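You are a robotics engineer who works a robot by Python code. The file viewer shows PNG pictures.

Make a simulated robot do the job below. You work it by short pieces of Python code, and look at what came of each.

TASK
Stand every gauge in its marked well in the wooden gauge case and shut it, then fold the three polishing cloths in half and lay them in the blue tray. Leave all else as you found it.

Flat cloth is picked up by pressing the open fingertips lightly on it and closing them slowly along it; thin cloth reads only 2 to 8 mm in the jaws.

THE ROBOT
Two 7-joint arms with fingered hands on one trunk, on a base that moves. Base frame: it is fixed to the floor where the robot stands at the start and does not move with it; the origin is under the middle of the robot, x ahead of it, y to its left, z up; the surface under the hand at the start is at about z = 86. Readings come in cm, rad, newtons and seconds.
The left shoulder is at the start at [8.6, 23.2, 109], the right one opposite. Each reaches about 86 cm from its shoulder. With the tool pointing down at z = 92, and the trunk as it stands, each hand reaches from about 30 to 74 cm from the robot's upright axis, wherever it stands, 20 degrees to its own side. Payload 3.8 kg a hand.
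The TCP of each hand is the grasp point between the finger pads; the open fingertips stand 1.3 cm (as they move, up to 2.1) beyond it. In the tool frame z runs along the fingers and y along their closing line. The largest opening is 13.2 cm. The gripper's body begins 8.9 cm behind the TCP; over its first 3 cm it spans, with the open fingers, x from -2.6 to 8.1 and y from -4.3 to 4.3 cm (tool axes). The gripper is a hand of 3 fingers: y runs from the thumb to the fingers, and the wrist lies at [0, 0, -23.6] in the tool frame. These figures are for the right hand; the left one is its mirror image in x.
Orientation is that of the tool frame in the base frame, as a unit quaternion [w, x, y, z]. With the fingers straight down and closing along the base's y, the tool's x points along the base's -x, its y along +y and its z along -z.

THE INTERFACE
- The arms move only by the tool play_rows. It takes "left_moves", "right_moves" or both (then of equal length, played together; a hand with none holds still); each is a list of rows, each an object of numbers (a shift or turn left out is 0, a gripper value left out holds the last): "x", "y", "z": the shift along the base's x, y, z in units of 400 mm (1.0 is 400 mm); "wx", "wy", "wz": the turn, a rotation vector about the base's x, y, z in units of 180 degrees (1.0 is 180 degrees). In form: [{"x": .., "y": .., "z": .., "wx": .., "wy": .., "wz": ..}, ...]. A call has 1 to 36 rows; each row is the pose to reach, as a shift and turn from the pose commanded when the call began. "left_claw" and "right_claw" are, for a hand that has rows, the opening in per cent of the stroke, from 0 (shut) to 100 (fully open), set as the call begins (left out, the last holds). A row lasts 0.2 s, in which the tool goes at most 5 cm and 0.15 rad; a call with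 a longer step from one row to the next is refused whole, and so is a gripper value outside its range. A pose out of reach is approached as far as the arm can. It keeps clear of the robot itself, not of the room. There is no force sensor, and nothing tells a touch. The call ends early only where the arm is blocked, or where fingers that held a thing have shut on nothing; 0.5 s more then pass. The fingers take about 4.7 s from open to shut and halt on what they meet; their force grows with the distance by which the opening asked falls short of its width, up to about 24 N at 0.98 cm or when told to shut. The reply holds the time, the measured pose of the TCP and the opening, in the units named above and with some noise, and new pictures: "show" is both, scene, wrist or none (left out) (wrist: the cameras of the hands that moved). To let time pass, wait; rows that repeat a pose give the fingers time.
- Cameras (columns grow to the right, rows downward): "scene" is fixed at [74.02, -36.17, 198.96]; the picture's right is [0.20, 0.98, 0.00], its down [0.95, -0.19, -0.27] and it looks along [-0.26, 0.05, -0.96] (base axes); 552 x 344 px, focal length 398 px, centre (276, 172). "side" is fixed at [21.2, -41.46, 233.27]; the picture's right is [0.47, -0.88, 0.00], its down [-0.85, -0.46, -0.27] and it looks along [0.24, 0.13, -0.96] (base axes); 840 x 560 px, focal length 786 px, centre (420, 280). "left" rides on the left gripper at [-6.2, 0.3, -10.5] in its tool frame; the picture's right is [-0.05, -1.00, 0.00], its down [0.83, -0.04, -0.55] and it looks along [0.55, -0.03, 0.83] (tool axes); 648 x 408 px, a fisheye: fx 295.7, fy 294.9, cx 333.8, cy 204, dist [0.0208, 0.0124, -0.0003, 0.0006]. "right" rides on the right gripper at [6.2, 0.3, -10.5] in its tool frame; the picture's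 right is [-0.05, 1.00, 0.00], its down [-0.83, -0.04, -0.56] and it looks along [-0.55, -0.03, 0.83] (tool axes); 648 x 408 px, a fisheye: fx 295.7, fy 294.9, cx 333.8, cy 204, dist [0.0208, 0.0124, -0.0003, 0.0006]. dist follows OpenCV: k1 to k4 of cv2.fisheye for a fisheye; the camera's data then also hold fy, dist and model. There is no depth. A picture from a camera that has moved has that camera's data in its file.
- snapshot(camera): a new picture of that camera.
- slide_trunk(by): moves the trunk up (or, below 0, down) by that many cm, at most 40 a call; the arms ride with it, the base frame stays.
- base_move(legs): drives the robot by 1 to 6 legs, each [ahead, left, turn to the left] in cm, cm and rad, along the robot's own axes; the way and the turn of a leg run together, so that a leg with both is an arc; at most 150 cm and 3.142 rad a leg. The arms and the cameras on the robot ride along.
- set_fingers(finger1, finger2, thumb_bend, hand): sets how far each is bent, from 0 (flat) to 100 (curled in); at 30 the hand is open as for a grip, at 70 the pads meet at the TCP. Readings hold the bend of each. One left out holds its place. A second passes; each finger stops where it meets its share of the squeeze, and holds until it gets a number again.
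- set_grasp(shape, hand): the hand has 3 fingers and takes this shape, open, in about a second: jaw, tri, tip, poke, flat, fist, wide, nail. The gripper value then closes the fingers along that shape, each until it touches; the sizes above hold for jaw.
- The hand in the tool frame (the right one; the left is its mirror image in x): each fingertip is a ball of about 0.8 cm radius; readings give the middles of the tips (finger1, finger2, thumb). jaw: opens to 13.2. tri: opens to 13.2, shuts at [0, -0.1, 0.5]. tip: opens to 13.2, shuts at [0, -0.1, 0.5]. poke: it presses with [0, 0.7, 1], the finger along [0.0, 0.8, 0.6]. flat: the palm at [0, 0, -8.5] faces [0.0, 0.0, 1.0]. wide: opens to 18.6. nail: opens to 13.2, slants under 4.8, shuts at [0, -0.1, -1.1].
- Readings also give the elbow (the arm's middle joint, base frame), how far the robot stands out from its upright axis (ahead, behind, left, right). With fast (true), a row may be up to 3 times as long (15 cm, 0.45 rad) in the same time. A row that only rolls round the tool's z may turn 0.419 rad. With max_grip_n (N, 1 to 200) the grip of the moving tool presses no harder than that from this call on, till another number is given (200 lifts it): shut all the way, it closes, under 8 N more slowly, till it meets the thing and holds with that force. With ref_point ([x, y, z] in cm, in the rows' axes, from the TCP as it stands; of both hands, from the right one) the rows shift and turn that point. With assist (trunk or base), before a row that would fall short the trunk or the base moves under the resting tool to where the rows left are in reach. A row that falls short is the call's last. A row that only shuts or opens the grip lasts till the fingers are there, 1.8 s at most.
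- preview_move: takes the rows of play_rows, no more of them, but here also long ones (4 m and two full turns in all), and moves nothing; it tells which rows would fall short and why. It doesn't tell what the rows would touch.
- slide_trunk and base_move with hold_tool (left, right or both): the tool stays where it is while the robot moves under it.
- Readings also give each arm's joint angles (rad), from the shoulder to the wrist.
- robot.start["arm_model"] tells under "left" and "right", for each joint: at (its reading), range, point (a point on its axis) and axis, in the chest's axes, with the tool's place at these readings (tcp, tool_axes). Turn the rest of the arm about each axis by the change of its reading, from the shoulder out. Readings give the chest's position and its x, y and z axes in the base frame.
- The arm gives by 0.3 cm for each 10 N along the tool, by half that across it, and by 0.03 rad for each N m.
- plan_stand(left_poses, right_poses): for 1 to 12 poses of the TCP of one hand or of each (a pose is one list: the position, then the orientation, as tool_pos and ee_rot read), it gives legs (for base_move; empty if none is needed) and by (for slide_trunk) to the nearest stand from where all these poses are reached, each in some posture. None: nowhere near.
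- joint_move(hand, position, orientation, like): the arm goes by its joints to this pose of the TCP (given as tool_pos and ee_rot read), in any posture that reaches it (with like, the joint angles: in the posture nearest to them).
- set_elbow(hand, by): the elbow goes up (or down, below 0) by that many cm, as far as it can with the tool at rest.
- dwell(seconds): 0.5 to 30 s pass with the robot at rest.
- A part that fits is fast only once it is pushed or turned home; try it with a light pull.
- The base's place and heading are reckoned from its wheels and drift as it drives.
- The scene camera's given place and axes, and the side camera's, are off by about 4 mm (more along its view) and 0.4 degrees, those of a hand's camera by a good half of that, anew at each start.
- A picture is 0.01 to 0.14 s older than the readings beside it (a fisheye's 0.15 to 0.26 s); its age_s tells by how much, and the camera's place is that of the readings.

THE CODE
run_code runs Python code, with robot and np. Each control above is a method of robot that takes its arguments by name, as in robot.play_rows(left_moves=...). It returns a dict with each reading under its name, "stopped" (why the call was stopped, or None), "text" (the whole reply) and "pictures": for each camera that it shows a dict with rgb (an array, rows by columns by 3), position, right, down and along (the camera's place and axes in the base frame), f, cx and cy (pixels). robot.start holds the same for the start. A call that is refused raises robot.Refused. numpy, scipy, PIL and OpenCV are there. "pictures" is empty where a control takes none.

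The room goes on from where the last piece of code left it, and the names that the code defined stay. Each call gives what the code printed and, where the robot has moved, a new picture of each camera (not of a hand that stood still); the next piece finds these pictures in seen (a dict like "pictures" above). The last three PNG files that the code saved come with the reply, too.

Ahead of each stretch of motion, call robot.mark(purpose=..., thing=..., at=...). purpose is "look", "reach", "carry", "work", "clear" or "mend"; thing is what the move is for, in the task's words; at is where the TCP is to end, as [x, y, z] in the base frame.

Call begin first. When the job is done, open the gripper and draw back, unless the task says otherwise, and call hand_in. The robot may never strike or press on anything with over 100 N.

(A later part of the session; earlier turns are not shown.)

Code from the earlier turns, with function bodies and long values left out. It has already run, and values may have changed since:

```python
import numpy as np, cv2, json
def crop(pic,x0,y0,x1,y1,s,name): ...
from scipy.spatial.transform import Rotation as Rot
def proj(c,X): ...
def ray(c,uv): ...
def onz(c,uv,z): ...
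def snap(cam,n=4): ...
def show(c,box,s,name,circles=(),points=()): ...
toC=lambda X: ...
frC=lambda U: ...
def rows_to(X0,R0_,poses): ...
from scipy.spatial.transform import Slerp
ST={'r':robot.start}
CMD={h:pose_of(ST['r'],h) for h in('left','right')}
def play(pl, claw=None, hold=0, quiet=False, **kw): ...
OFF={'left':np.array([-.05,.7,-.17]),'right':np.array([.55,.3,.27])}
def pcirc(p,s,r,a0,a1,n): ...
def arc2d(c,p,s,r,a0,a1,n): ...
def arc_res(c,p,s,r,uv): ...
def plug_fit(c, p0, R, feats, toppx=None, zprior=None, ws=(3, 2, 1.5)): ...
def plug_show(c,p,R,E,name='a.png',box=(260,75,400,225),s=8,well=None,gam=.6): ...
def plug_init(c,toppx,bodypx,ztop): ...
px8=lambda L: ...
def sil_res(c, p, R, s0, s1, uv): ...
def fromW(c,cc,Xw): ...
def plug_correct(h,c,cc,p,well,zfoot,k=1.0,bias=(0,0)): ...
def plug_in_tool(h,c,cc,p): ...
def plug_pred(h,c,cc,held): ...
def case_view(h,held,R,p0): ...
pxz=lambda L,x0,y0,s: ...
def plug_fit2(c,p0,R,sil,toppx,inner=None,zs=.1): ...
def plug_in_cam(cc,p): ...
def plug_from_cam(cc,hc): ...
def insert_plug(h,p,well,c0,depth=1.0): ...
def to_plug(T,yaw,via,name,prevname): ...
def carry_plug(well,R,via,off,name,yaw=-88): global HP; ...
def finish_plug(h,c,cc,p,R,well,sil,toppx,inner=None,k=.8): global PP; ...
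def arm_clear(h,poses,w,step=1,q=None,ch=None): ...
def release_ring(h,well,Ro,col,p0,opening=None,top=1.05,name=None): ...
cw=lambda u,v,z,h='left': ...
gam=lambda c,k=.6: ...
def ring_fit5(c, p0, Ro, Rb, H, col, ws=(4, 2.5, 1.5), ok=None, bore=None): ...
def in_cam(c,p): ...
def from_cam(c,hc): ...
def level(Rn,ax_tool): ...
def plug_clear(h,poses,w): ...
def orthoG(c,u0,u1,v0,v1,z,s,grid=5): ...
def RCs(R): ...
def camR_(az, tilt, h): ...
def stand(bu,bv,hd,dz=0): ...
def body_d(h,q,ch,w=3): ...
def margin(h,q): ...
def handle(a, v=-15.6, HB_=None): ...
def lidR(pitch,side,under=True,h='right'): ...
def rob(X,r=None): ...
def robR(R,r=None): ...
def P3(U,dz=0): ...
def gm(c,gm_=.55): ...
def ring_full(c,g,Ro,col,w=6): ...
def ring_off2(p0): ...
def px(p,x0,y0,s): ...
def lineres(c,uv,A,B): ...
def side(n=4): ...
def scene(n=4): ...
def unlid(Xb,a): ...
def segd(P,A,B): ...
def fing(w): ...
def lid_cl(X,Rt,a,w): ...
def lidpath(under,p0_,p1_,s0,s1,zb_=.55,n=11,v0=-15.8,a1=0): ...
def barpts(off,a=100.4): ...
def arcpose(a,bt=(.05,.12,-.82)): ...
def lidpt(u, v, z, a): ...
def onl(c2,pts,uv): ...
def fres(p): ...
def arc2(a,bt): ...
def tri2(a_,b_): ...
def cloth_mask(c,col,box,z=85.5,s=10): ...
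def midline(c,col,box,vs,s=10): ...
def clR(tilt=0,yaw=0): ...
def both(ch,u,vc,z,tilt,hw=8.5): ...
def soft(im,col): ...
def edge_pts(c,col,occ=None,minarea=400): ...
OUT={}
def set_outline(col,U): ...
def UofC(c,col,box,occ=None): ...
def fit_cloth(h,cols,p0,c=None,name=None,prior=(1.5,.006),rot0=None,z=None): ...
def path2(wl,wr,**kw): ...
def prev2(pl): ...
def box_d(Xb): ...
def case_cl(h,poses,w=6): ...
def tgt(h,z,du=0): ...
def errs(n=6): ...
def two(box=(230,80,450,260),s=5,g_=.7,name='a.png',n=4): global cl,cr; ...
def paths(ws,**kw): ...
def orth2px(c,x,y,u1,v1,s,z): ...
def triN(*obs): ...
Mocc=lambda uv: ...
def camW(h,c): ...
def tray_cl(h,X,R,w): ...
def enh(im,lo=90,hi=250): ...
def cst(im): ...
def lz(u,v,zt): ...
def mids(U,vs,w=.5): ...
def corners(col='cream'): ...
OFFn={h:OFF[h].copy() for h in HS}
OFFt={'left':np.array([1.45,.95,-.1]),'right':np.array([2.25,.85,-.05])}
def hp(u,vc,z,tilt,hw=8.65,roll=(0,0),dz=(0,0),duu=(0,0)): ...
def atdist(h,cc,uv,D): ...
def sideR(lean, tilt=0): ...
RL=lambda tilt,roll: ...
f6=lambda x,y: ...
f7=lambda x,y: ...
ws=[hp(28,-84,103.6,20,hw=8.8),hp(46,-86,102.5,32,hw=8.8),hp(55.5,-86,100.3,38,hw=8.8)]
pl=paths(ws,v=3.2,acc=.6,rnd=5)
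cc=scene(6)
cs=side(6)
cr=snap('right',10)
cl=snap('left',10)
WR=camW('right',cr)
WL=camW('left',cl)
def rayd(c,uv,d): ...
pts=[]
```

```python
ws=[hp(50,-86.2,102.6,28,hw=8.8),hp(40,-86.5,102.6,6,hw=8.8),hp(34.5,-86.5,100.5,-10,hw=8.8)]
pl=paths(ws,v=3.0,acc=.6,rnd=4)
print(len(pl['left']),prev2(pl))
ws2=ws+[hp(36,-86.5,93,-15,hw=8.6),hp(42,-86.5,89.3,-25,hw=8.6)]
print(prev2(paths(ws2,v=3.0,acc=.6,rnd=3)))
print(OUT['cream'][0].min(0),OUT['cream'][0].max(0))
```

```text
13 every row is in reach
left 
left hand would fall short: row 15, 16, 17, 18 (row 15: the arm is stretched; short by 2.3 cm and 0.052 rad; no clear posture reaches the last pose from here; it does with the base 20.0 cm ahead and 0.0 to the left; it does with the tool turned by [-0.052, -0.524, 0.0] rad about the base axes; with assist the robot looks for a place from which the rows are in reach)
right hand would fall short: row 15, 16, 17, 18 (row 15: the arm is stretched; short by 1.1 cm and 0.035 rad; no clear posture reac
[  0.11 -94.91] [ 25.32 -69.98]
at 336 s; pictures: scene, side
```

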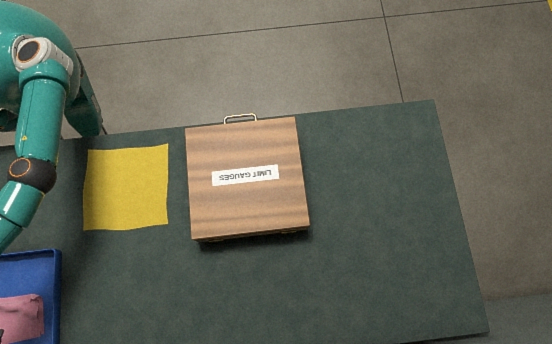

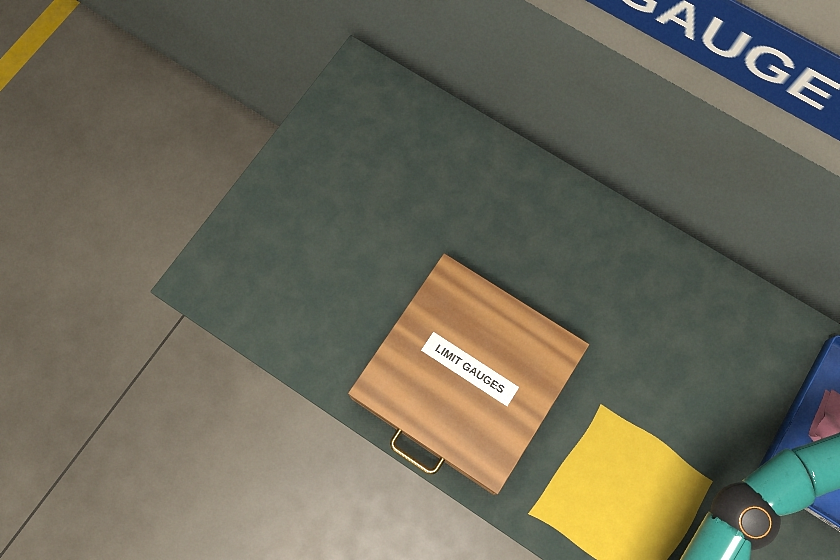

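```python
print(ST['r']['text'][:1500])
def reach(u,z,t):
    w=hp(u,-86.5,z,t,hw=8.6); mid=hp(u-3,-86.5,z+6,t+5,hw=8.6)
    tx=robot.preview_move(**{h+'_moves':rows_to(*CMD[h],[mid[h],w[h]]) for h in w})['text']
    return 'ok' if tx.startswith('every') else tx.split('fingertips')[0][:0]+' '.join(s.split(';')[0] for s in tx.split('short by ')[1:3])
for u,z in [(34,97),(37,92),(39,89),(42,89.5)]:
    print(u,z,[(t,reach(u,z,t)) for t in (5,0,-5,-10)])
```

```text
time: 336.3
left_tool_pos: [78.66, -104.37, 100.43]
left_ee_rot: [0.22, -0.64, 0.695, -0.241]
left_grip_width: 0.14
left_shape: jaw
left_bend: [70.0, 72.0, 69.0]
left_fingertips: [[-1.22, 0.87, 0.25], [1.16, 0.21, 0.57], [-0.01, -0.88, 0.37]]
left_joint angles: [2.18, 0.606, -1.347, 0.792, -1.852, 1.182, 0.716]
left_elbow: [40.39, -85.29, 114.6]
right_tool_pos: [76.39, -121.79, 100.37]
right_ee_rot: [0.22, -0.641, 0.696, -0.239]
right_grip_width: 0.0
right_shape: jaw
right_bend: [71.0, 71.0, 70.0]
right_fingertips: [[1.26, 0.63, 0.59], [-1.29, 0.48, 0.67], [0.04, -0.46, 0.49]]
right_joint angles: [2.227, 0.679, -1.489, 0.908, -1.768, 1.15, 0.806]
right_elbow: [36.4, -136.1, 116.22]
left joints allow a turn about the tool's z of: [3.665, -2.269]
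right joints allow a turn about the tool's z of: [2.269, -3.84]
trunk travel left (down, up): [-37.4, 10.7]
robot x, y, heading: [-1.44, -107.03, -0.07]
stands out: [82.0, 28.0, 32.0, 34.0]
chest position: [2.4, -107.21, 107.35]
chest axes: [[0.8899, -0.0623, -0.4518], [0.0698, 0.9976, 0.0], [0.4507, -0.0315, 0.8921]]
34 97 [(5, 'ok'), (0, 'ok'), (-5, 'ok'), (-10, 'ok')]
37 92 [(5, 'ok'), (0, 'ok'), (-5, 'ok'), (-10, 'ok')]
39 89 [(5, 'ok'), (0, 'ok'), (-5, 'ok'), (-10, 'ok')]
42 89.5 [(5, 'ok'), (0, 'ok'), (-5, 'ok'), (-10, '2.5 cm and 0.035 rad')]
at 336 s; pictures: scene, side
```

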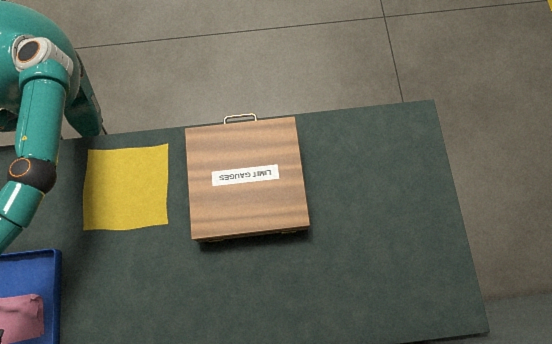

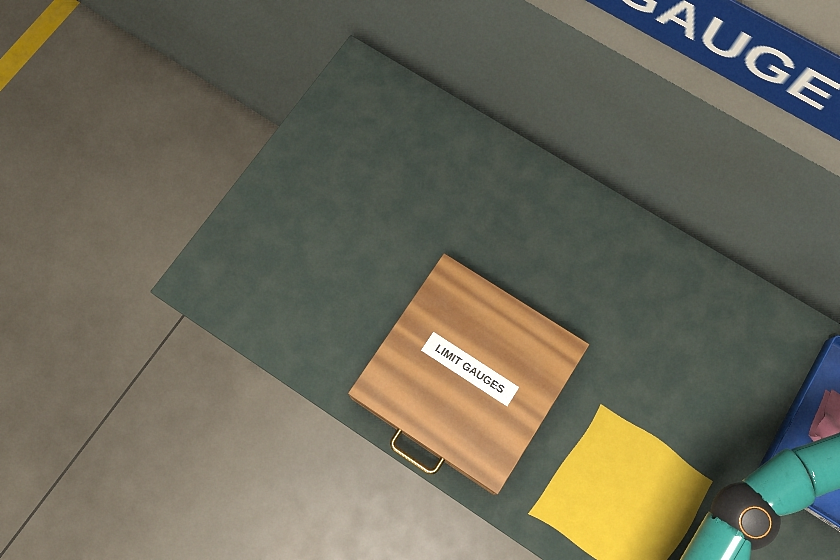

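```python
ws=[hp(50,-86.2,102.4,33,hw=8.8),hp(39,-86.5,102.4,25,hw=8.8),hp(33,-86.5,100.3,20,hw=8.8)]
pl=paths(ws,v=2.8,acc=.6,rnd=4)
print(len(pl['left']),prev2(pl))
robot.mark(purpose='mend',thing='cream polishing cloth',at=[float(x) for x in ws[-1]['right'][0]])
r=play(pl,hold=1)
two((230,50,450,230),5,.7,'a.png',6); cc=scene(6); cs=side(6)
crop(gm(cc,.7),0,225,80,305,10,'b.png'); crop(gm(cs,.7),740,400,840,560,6,'c.png')
```

```text
13 every row is in reach
left 
t=339.3 stop=None base=[-1.44, -107.04, -0.07] chest=[2.4, -107.21, 107.35]
 left pos [56.3, -102.95, 100.44] w 0.14 q [2.22, 0.96, -1.28, 1.68, -1.59, 1.58, 1.21] elb [38.1, -74.59, 117.99]
 right pos [53.9, -120.36, 100.33] w 0.00 q [2.31, 1.03, -1.43, 1.76, -1.52, 1.49, 1.26] elb [31.4, -145.91, 120.5]
  err [-0.04  0.04 -0.01] [-0.15  0.11  0.11] tips [[-1.22, 0.87, 0.25], [1.16, 0.21, 0.57], [-0.01, -0.88, 0.37]]
  err [ 0.01 -0.04  0.  ] [ 0.21 -0.23 -0.15] tips [[1.26, 0.63, 0.59], [-1.29, 0.48, 0.67], [0.04, -0.46, 0.49]]
at 340 s; pictures: scene, right, left, side, a.png, b.png, c.png
```

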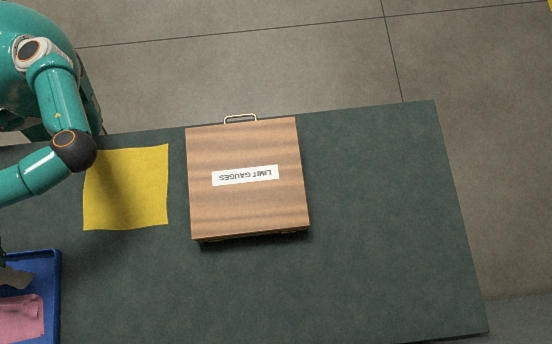

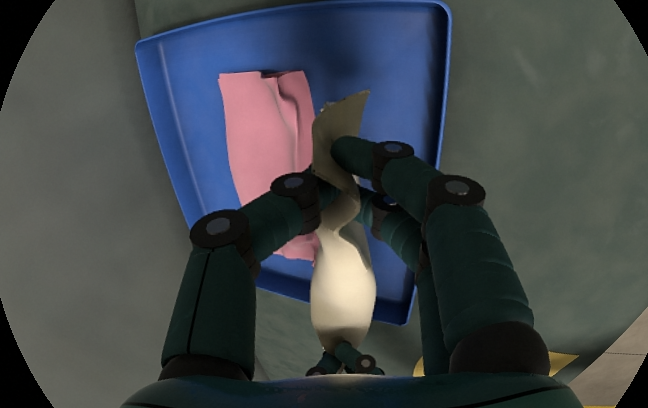

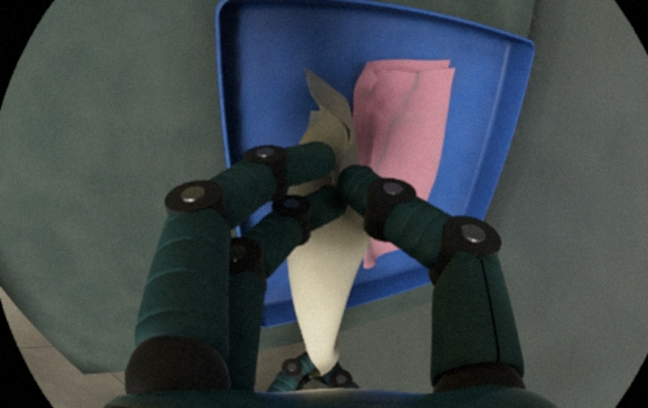

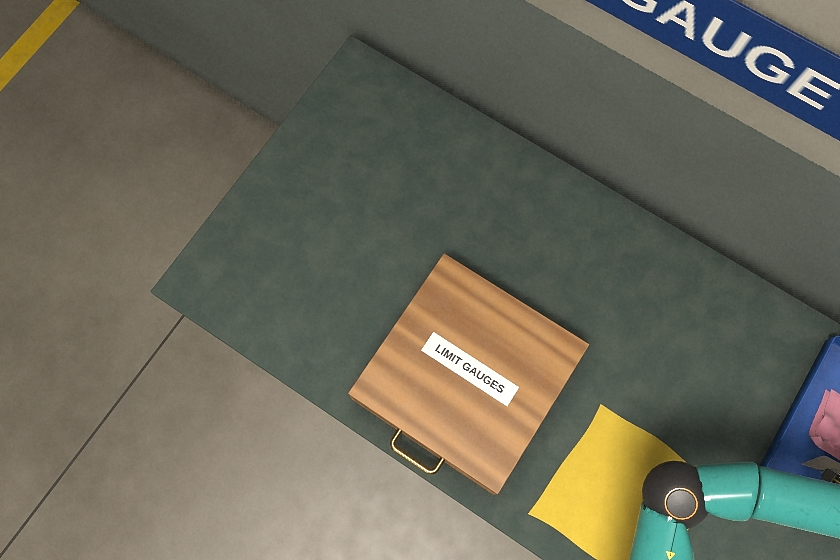

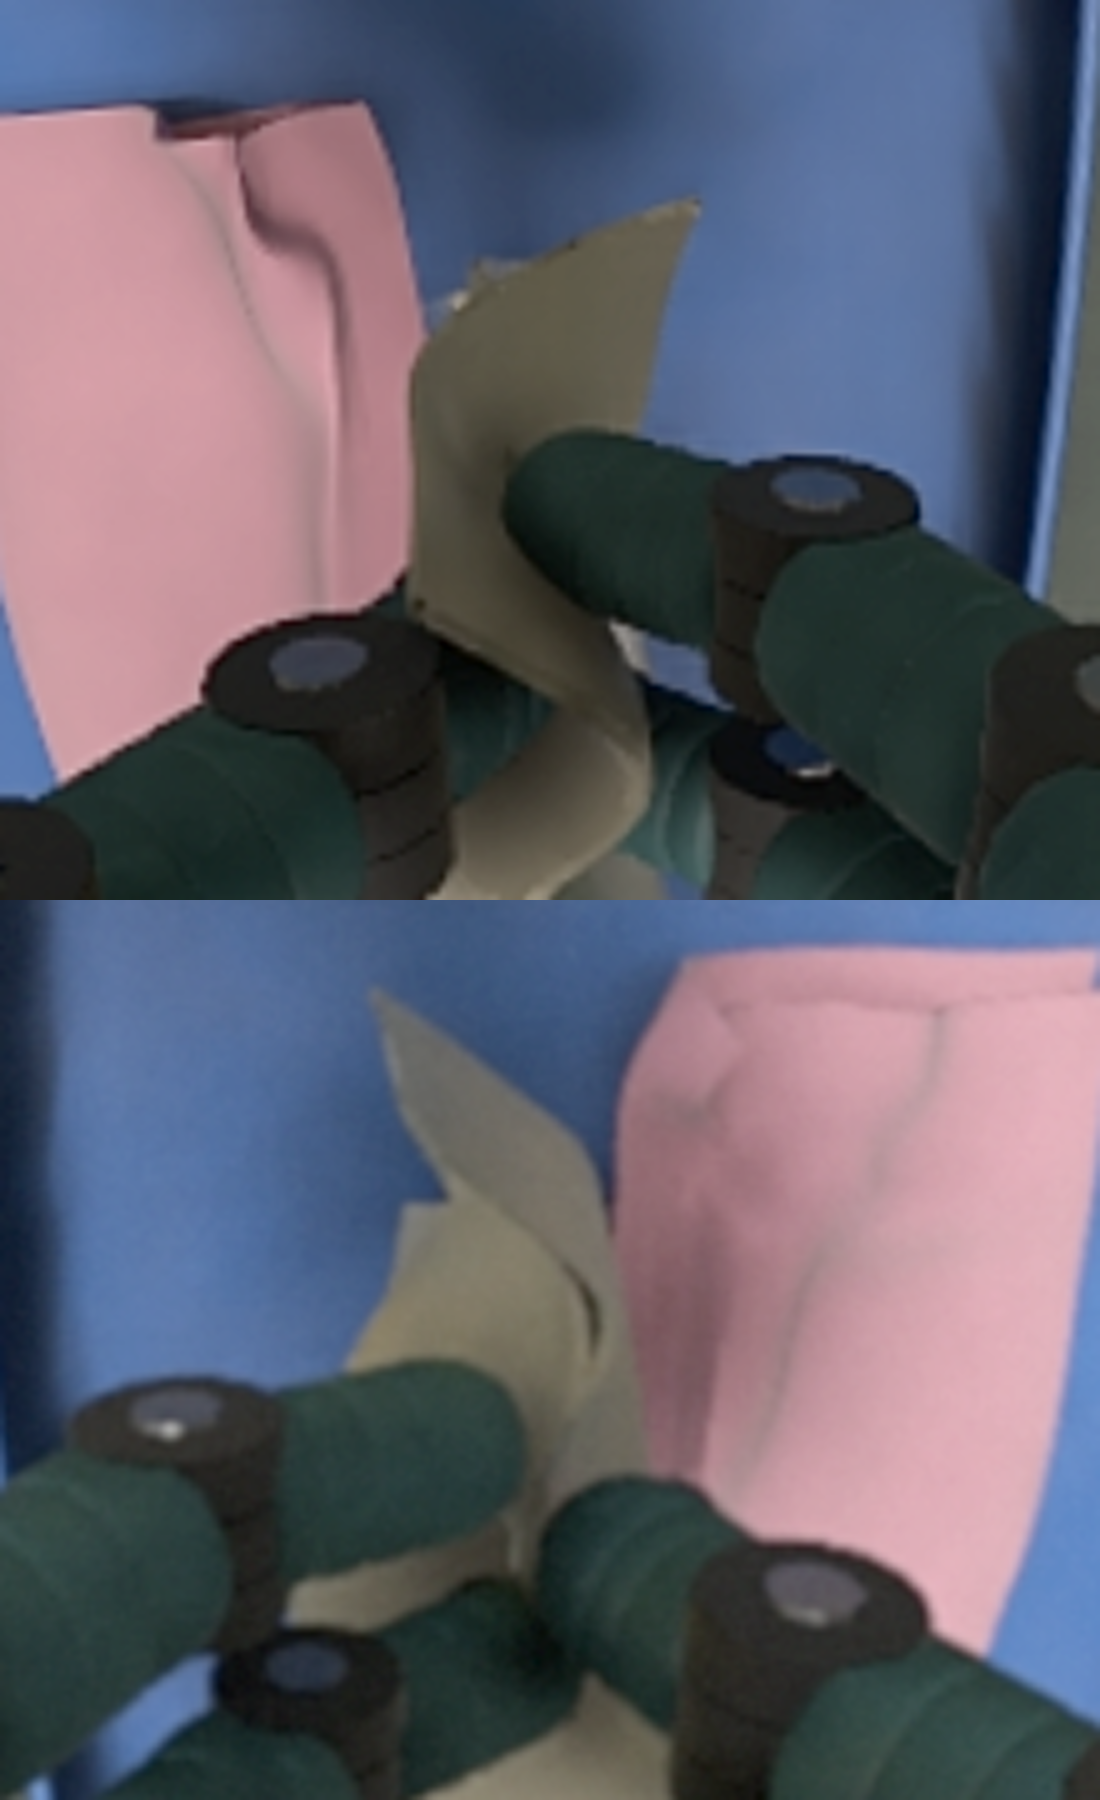

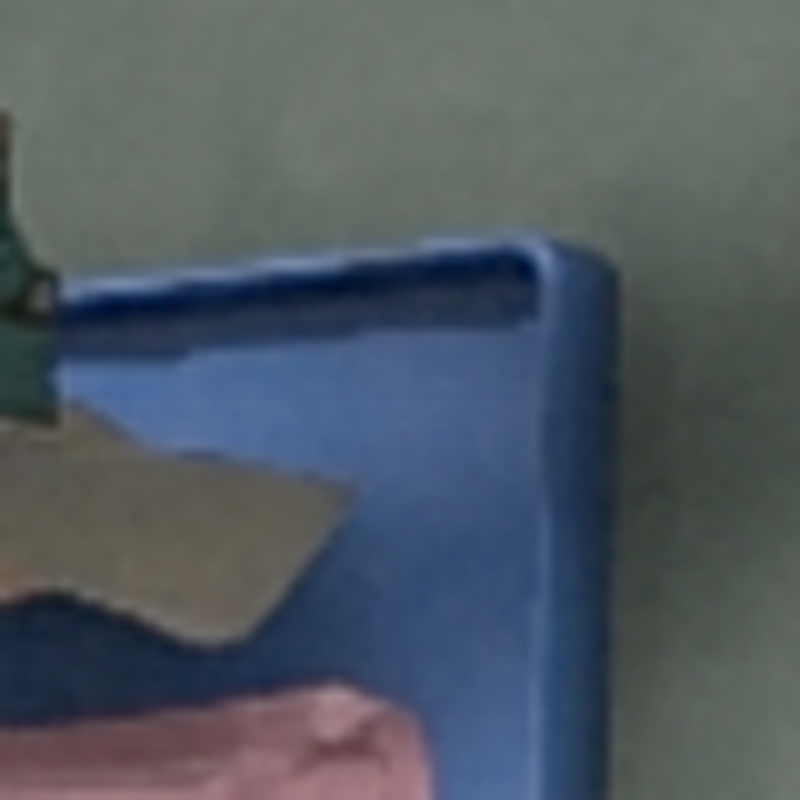

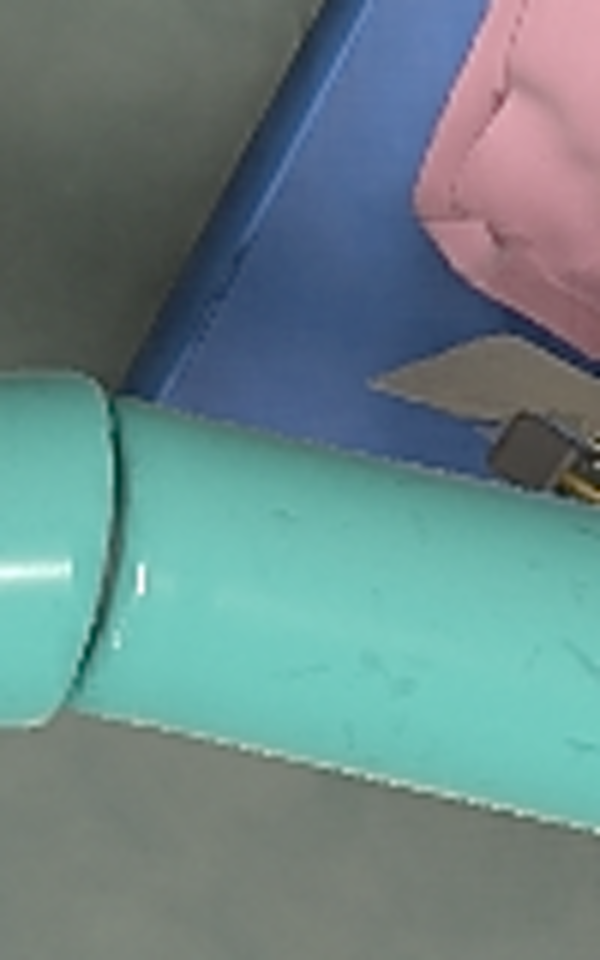

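```python
WR=camW('right',cr); WL=camW('left',cl)
print('Lfar',triN((WL,(304.5,67.5)),(cc,(35.5,273.5)),(cs,(801,463.7))))
print('Lflute',triN((cc,(22,289)),(cs,(825,455.5))), 'L',triN((cc,(22,289)),(WL,(345,96))))
for uv in [(369,90),(326,102),(318,110)]:
    print(uv,toC(rayd(WR,uv,[17,19,21,23,25])).round(1).tolist())
for uv in [(310.5,110.5)]:
    print(uv,toC(rayd(WL,uv,[17,19,21,23])).round(1).tolist())
print('pink near edge R',[toC(onz(WR,p,86.5)).round(1) for p in [(302,71),(314,116)]],'L',[toC(onz(WL,p,86.5)).round(1) for p in [(367,61),(353,95),(359,160)]])
print('rim R',[toC(onz(WR,p,89)).round(1) for p in [(446,60),(438,160)]],'L',[toC(onz(WL,p,89)).round(1) for p in [(219,40),(227,150)]])
print([proj(WR,frC([u,-96,85.8]))[0].round(0) for u in (29,30,31,32,34,36)])
crop(gm(cr,.6),300,80,380,130,14,'a.png')
```

```text
Lfar (array([ 35. , -74.4,  88.7]), array([-0.7, -0.2, -0.4,  0.7,  0.6, -1. ]))
Lflute (array([ 38.4, -77.3,  89.1]), array([ 0.7, -0.4,  0.6, -0. ])) L (array([ 38.1, -76.5,  89.5]), array([ 2.5, -1.8,  0.6,  0.9]))
(369, 90) [[33.1, -97.8, 93.9], [33.6, -97.4, 92.0], [34.0, -96.9, 90.1], [34.5, -96.5, 88.2], [35.0, -96.1, 86.3]]
(326, 102) [[35.4, -97.2, 94.8], [36.1, -96.7, 93.0], [36.8, -96.2, 91.2], [37.6, -95.7, 89.4], [38.3, -95.2, 87.6]]
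(318, 110) [[35.8, -96.8, 95.1], [36.5, -96.3, 93.3], [37.3, -95.7, 91.6], [38.1, -95.2, 89.8], [38.9, -94.6, 88.0]]
(310.5, 110.5) [[33.9, -76.0, 94.4], [34.5, -76.6, 92.6], [35.0, -77.1, 90.7], [35.6, -77.7, 88.9]]
pink near edge R [array([ 40.8, -97.7,  86.5]), array([ 40. , -93.5,  86.5])] L [array([ 41.2, -74. ,  86.5]), array([ 40.1, -77.1,  86.5]), array([ 41.4, -83.7,  86.5])]
rim R [array([ 28.9, -99.2,  89. ]), array([ 28.8, -91.7,  89. ])] L [array([ 29. , -72.1,  89. ]), array([ 29.1, -80.2,  89. ])]
[array([442.,  95.]), array([430.,  94.]), array([418.,  93.]), array([406.,  92.]), array([382.,  90.]), array([358.,  89.])]
at 340 s; pictures: a.png
```

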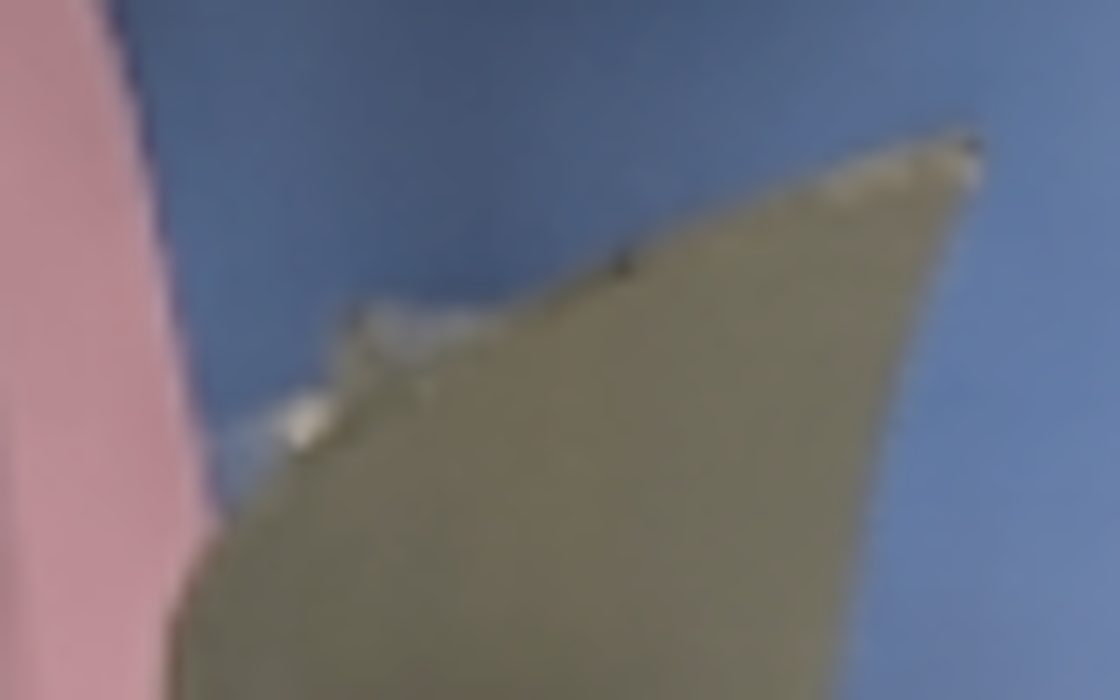

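```python
ws=[hp(33.4,-86.5,100.2,4,hw=8.8),hp(33.6,-86.5,99.2,-8,hw=8.8),hp(34.4,-86.5,97.4,-10,hw=8.8),hp(36,-86.5,95.6,-10,hw=8.8)]
pl=paths(ws,v=2.0,acc=.6,vend=.2,rnd=1.5)
print(len(pl['left']),prev2(pl))
robot.mark(purpose='carry',thing='cream polishing cloth',at=[float(x) for x in ws[-1]['right'][0]])
r=play(pl,hold=1)
two((230,50,450,230),5,.65,'a.png',6); cc=scene(6); cs=side(6)
crop(gm(cc,.7),0,225,80,305,10,'b.png'); crop(gm(cs,.7),740,400,840,560,6,'c.png')
```

```text
15 every row is in reach
left 
t=343.0 stop=None base=[-1.44, -107.04, -0.07] chest=[2.41, -107.22, 107.32]
 left pos [59.23, -103.25, 95.68] w 0.14 q [2.17, 0.62, -1.32, 0.85, -1.34, 1.85, 0.73] elb [40.51, -84.9, 114.42]
 right pos [56.87, -120.62, 95.69] w 0.00 q [2.21, 0.73, -1.45, 1.0, -1.21, 1.76, 0.79] elb [36.11, -137.62, 116.0]
  err [-0.06 -0.01 -0.06] [ 0.25 -0.11  0.26] tips [[-1.22, 0.87, 0.25], [1.16, 0.21, 0.57], [-0.01, -0.88, 0.37]]
  err [-0.02 -0.02  0.06] [ 0.21 -0.27 -0.07] tips [[1.26, 0.63, 0.59], [-1.29, 0.48, 0.67], [0.04, -0.46, 0.49]]
at 343 s; pictures: scene, right, left, side, a.png, b.png, c.png
```

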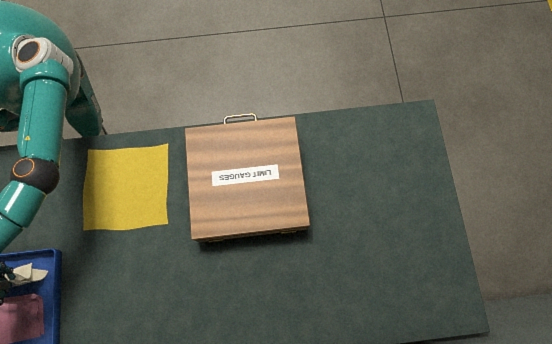

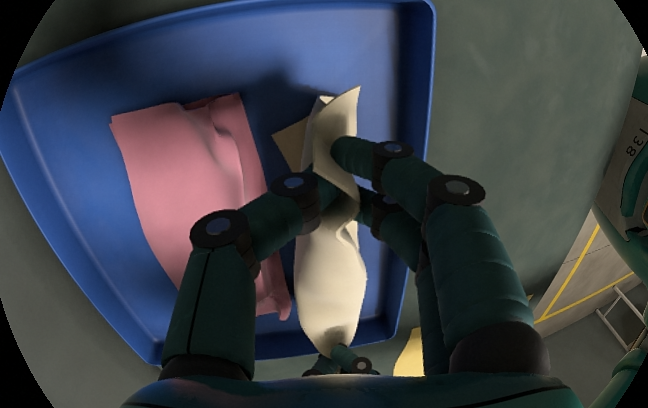

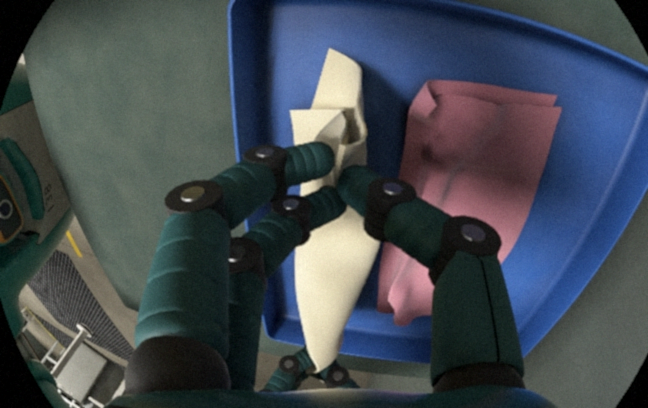

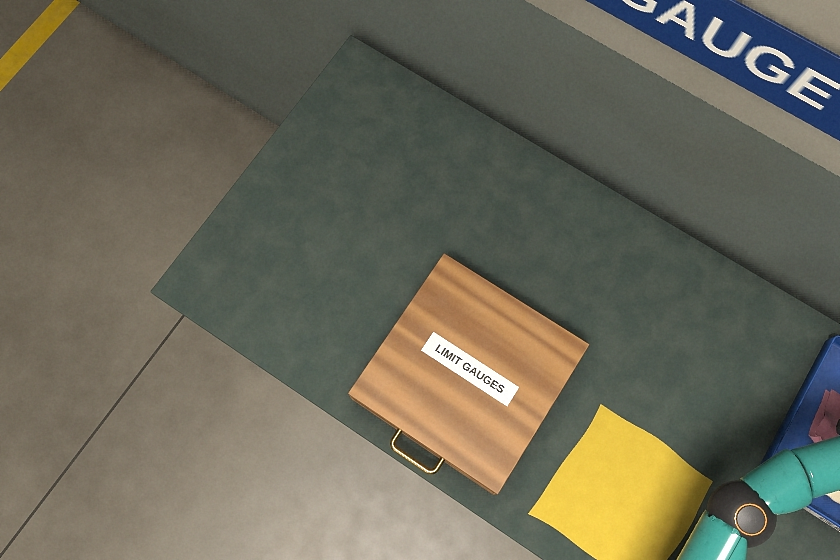

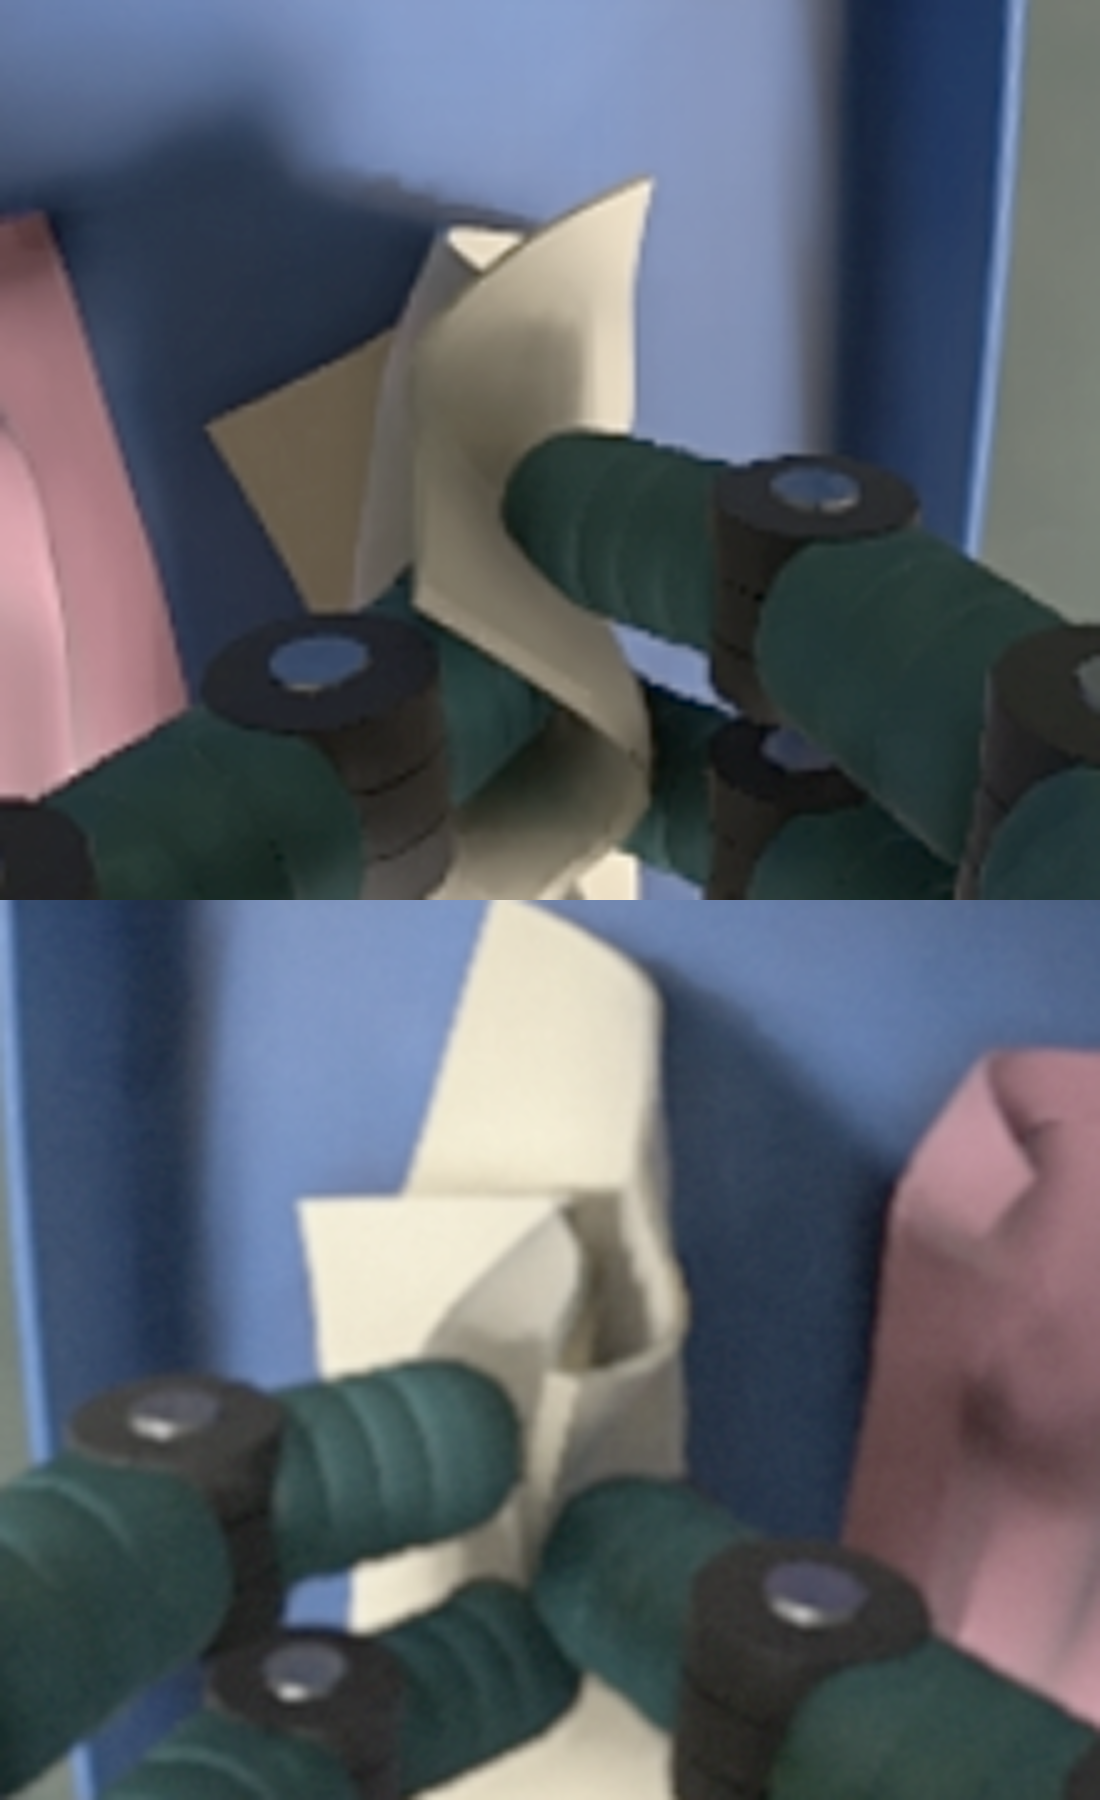

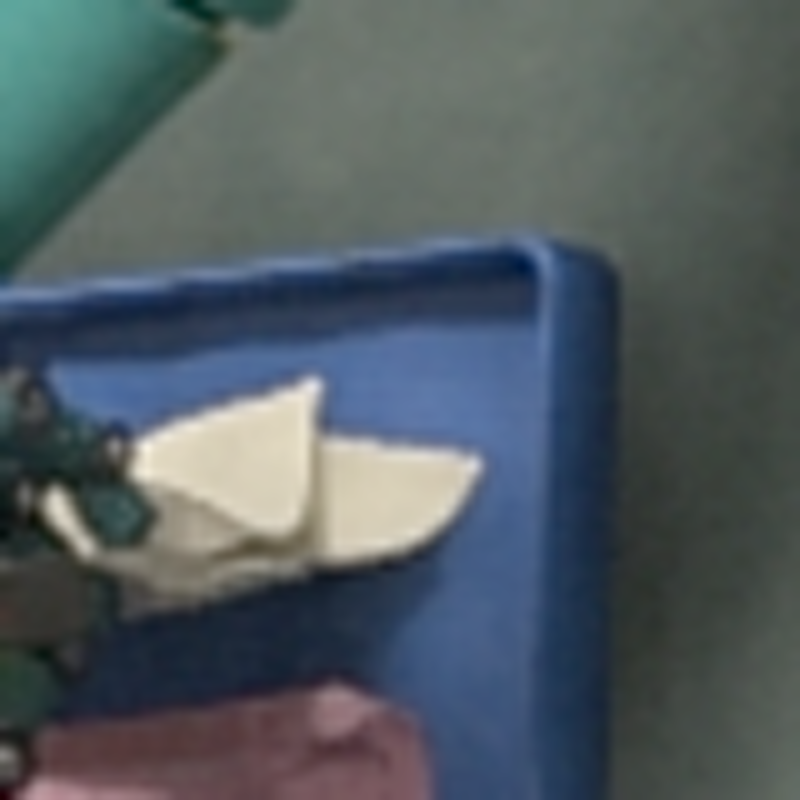

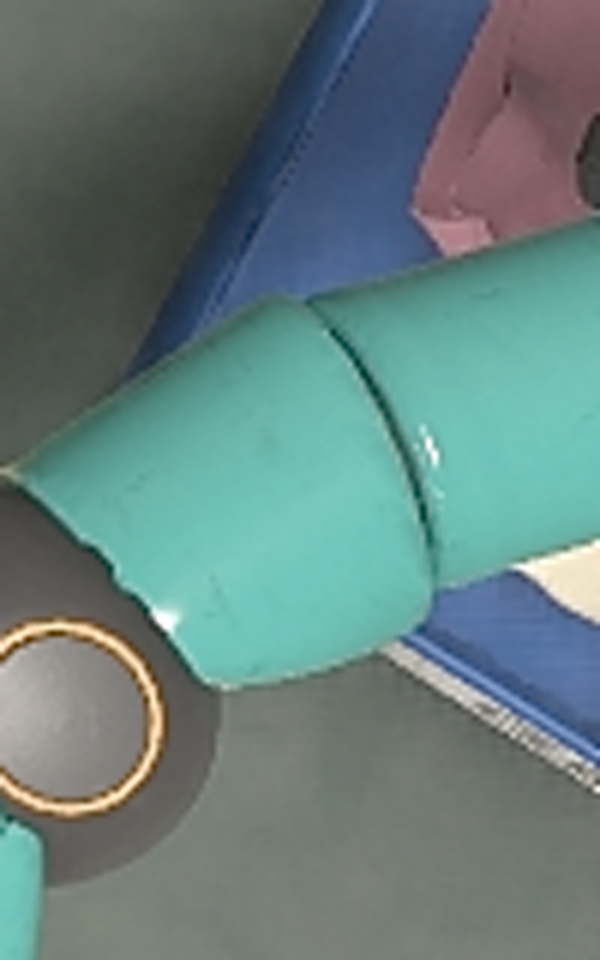

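```python
def hq(h,u,v,z,R):
    f=np.clip((u-13)/30,0,1); return (frC([u,v,z])-(OFFn[h]*(1-f)+OFFt[h]*f),R)
ws=[hp(35,-86.5,100.5,-4,hw=8.8),hp(32,-85.5,103.4,6,hw=8.8),hp(25,-83,102.8,14,hw=8.8),
    {'left':hq('left',20.5,-73.2,100.3,clR(10)),'right':hq('right',20.3,-90.7,99,sideR(4,10))},
    {'left':hq('left',15.8,-73,98.8,clR(2)),'right':hq('right',15.6,-90.1,95,sideR(12,-14))},
    {'left':hq('left',12.6,-73,97.9,clR(-5)),'right':hq('right',12.2,-89.4,92,sideR(18,-35))}]
pl=paths(ws,v=2.8,acc=.6,vend=.25,rnd=3)
print(len(pl['left']),prev2(pl)); print([round(float(np.linalg.norm(a[0]+OFFn['left']-b[0]-OFFn['right'])),1) for a,b in zip(pl['left'],pl['right'])])
print([tray_cl('right',X,R,0) for X,R in pl['right'][-8:]])
```

```text
25 every row is in reach
left 
[17.8, 17.8, 17.9, 17.7, 17.4, 17.1, 16.7, 16.6, 16.8, 17.2, 17.6, 17.8, 17.8, 17.9, 17.9, 17.8, 17.7, 17.7, 17.6, 17.5, 17.5, 17.5, 17.5, 17.4, 17.4]
[(6.05, 10.6), (5.6, 10.5), (5.21, 10.5), (4.89, 10.0), (4.63, 9.6), (4.43, 9.2), (4.3, 9.0), (4.23, 8.9)]
at 343 s; pictures: scene, side
```

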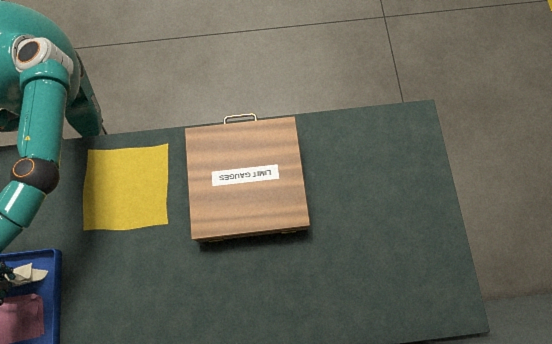

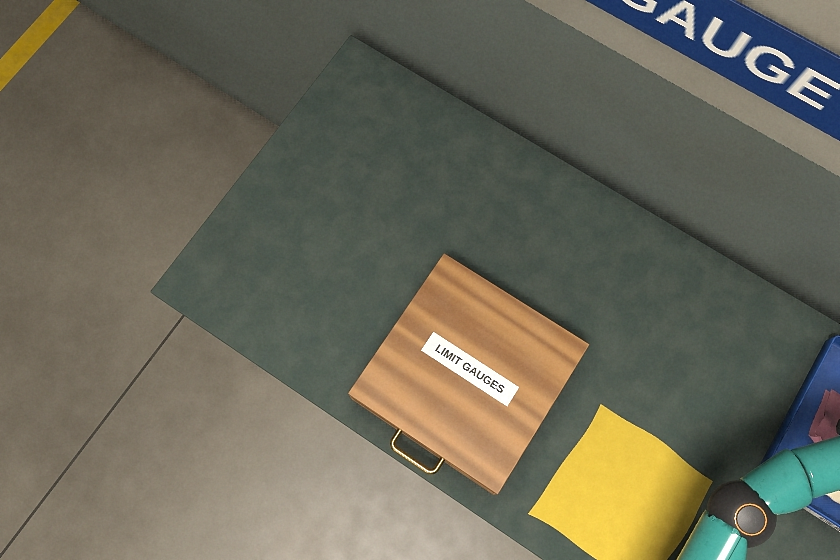

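```python
def sync(ws,v=3.,acc=.6,vend=None,rnd=3.,n=None):
    hs=list(ws[0]); Xs={h:np.array([CMD[h][0]]+[w[h][0] for w in ws]) for h in hs}; RR={h:Rot.from_matrix(np.array([CMD[h][1]]+[w[h][1] for w in ws])) for h in hs}
    L=[max(max(np.linalg.norm(Xs[h][i+1]-Xs[h][i]),30*(RR[h][i+1]*RR[h][i].inv()).magnitude(),1e-3) for h in hs) for i in range(len(ws))]
    s=np.r_[0,np.cumsum(L)]; S=s[-1]; ss=np.linspace(0,S,max(int(S/.05),20)+1)
    vv=np.minimum(v,np.minimum(np.sqrt(2*acc*(ss+.1)),np.sqrt(2*(vend or acc)*(S-ss+.05))))
    T=np.r_[0,np.cumsum(np.diff(ss)/((vv[1:]+vv[:-1])/2))]; N=n or max(1,int(np.ceil(T[-1]))); sq=np.interp(np.linspace(0,T[-1],N+1)[1:],T,ss); out={}
    for h in hs:
        Q=Slerp(s,RR[h])(ss).as_quat()
        for i in range(1,len(Q)):
            if Q[i]@Q[i-1]<0: Q[i]*=-1
        A=np.c_[np.stack([np.interp(ss,s,Xs[h][:,k]) for k in range(3)],1),Q]
        if len(ws)>1 and rnd>0:
            m=min(int(rnd/(ss[1]-ss[0])),len(A)//2-1); B=np.r_[2*A[0]-A[m:0:-1],A,2*A[-1]-A[-2:-m-2:-1]]
            k=np.hanning(2*m+1); k/=k.sum(); A=np.stack([np.convolve(B[:,j],k,'valid') for j in range(7)],1)
        B=np.stack([np.interp(sq,ss,A[:,j]) for j in range(7)],1); out[h]=[(b[:3],Rot.from_quat(b[3:]).as_matrix()) for b in B]
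    return out
pl=sync(ws,v=2.9,acc=.6,vend=.3,rnd=3)
print(len(pl['left']),prev2(pl)); print([round(float(np.linalg.norm(a[0]+OFFn['left']-b[0]-OFFn['right'])),1) for a,b in zip(pl['left'],pl['right'])])
robot.mark(purpose='mend',thing='cream polishing cloth',at=[float(x) for x in ws[-1]['right'][0]])
r=play(pl,hold=1)
OFF['left']=OFFn['left'].copy(); OFF['right']=OFFn['right'].copy()
two((130,40,480,300),3,.7,'a.png',6); cc=scene(6); crop(gm(cc,.7),0,150,90,260,9,'b.png')
```

```text
23 every row is in reach
left 
[17.8, 17.8, 17.8, 17.8, 17.8, 17.8, 17.7, 17.7, 17.7, 17.6, 17.6, 17.5, 17.5, 17.5, 17.5, 17.5, 17.5, 17.4, 17.4, 17.4, 17.4, 17.4, 17.4]
t=348.4 stop=None base=[-1.44, -107.04, -0.07] chest=[2.4, -107.22, 107.35]
 left pos [36.68, -96.65, 98.17] w 0.14 q [2.17, 1.2, -1.2, 2.13, -1.1, 1.67, 1.45] elb [34.6, -67.51, 118.08]
 right pos [33.56, -112.55, 92.02] w 0.00 q [1.98, 0.97, -1.32, 1.82, -0.8, 1.45, 1.16] elb [33.6, -146.58, 111.19]
  err [-0.   -0.01  0.01] [ 0.12 -0.14  0.29] tips [[-1.22, 0.87, 0.25], [1.16, 0.21, 0.57], [-0.01, -0.88, 0.37]]
  err [-0.04 -0.02  0.04] [-0.18  0.08 -0.21] tips [[1.26, 0.63, 0.59], [-1.22, 0.44, 0.53], [0.04, -0.46, 0.49]]
at 348 s; pictures: scene, right, left, side, a.png, b.png
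```

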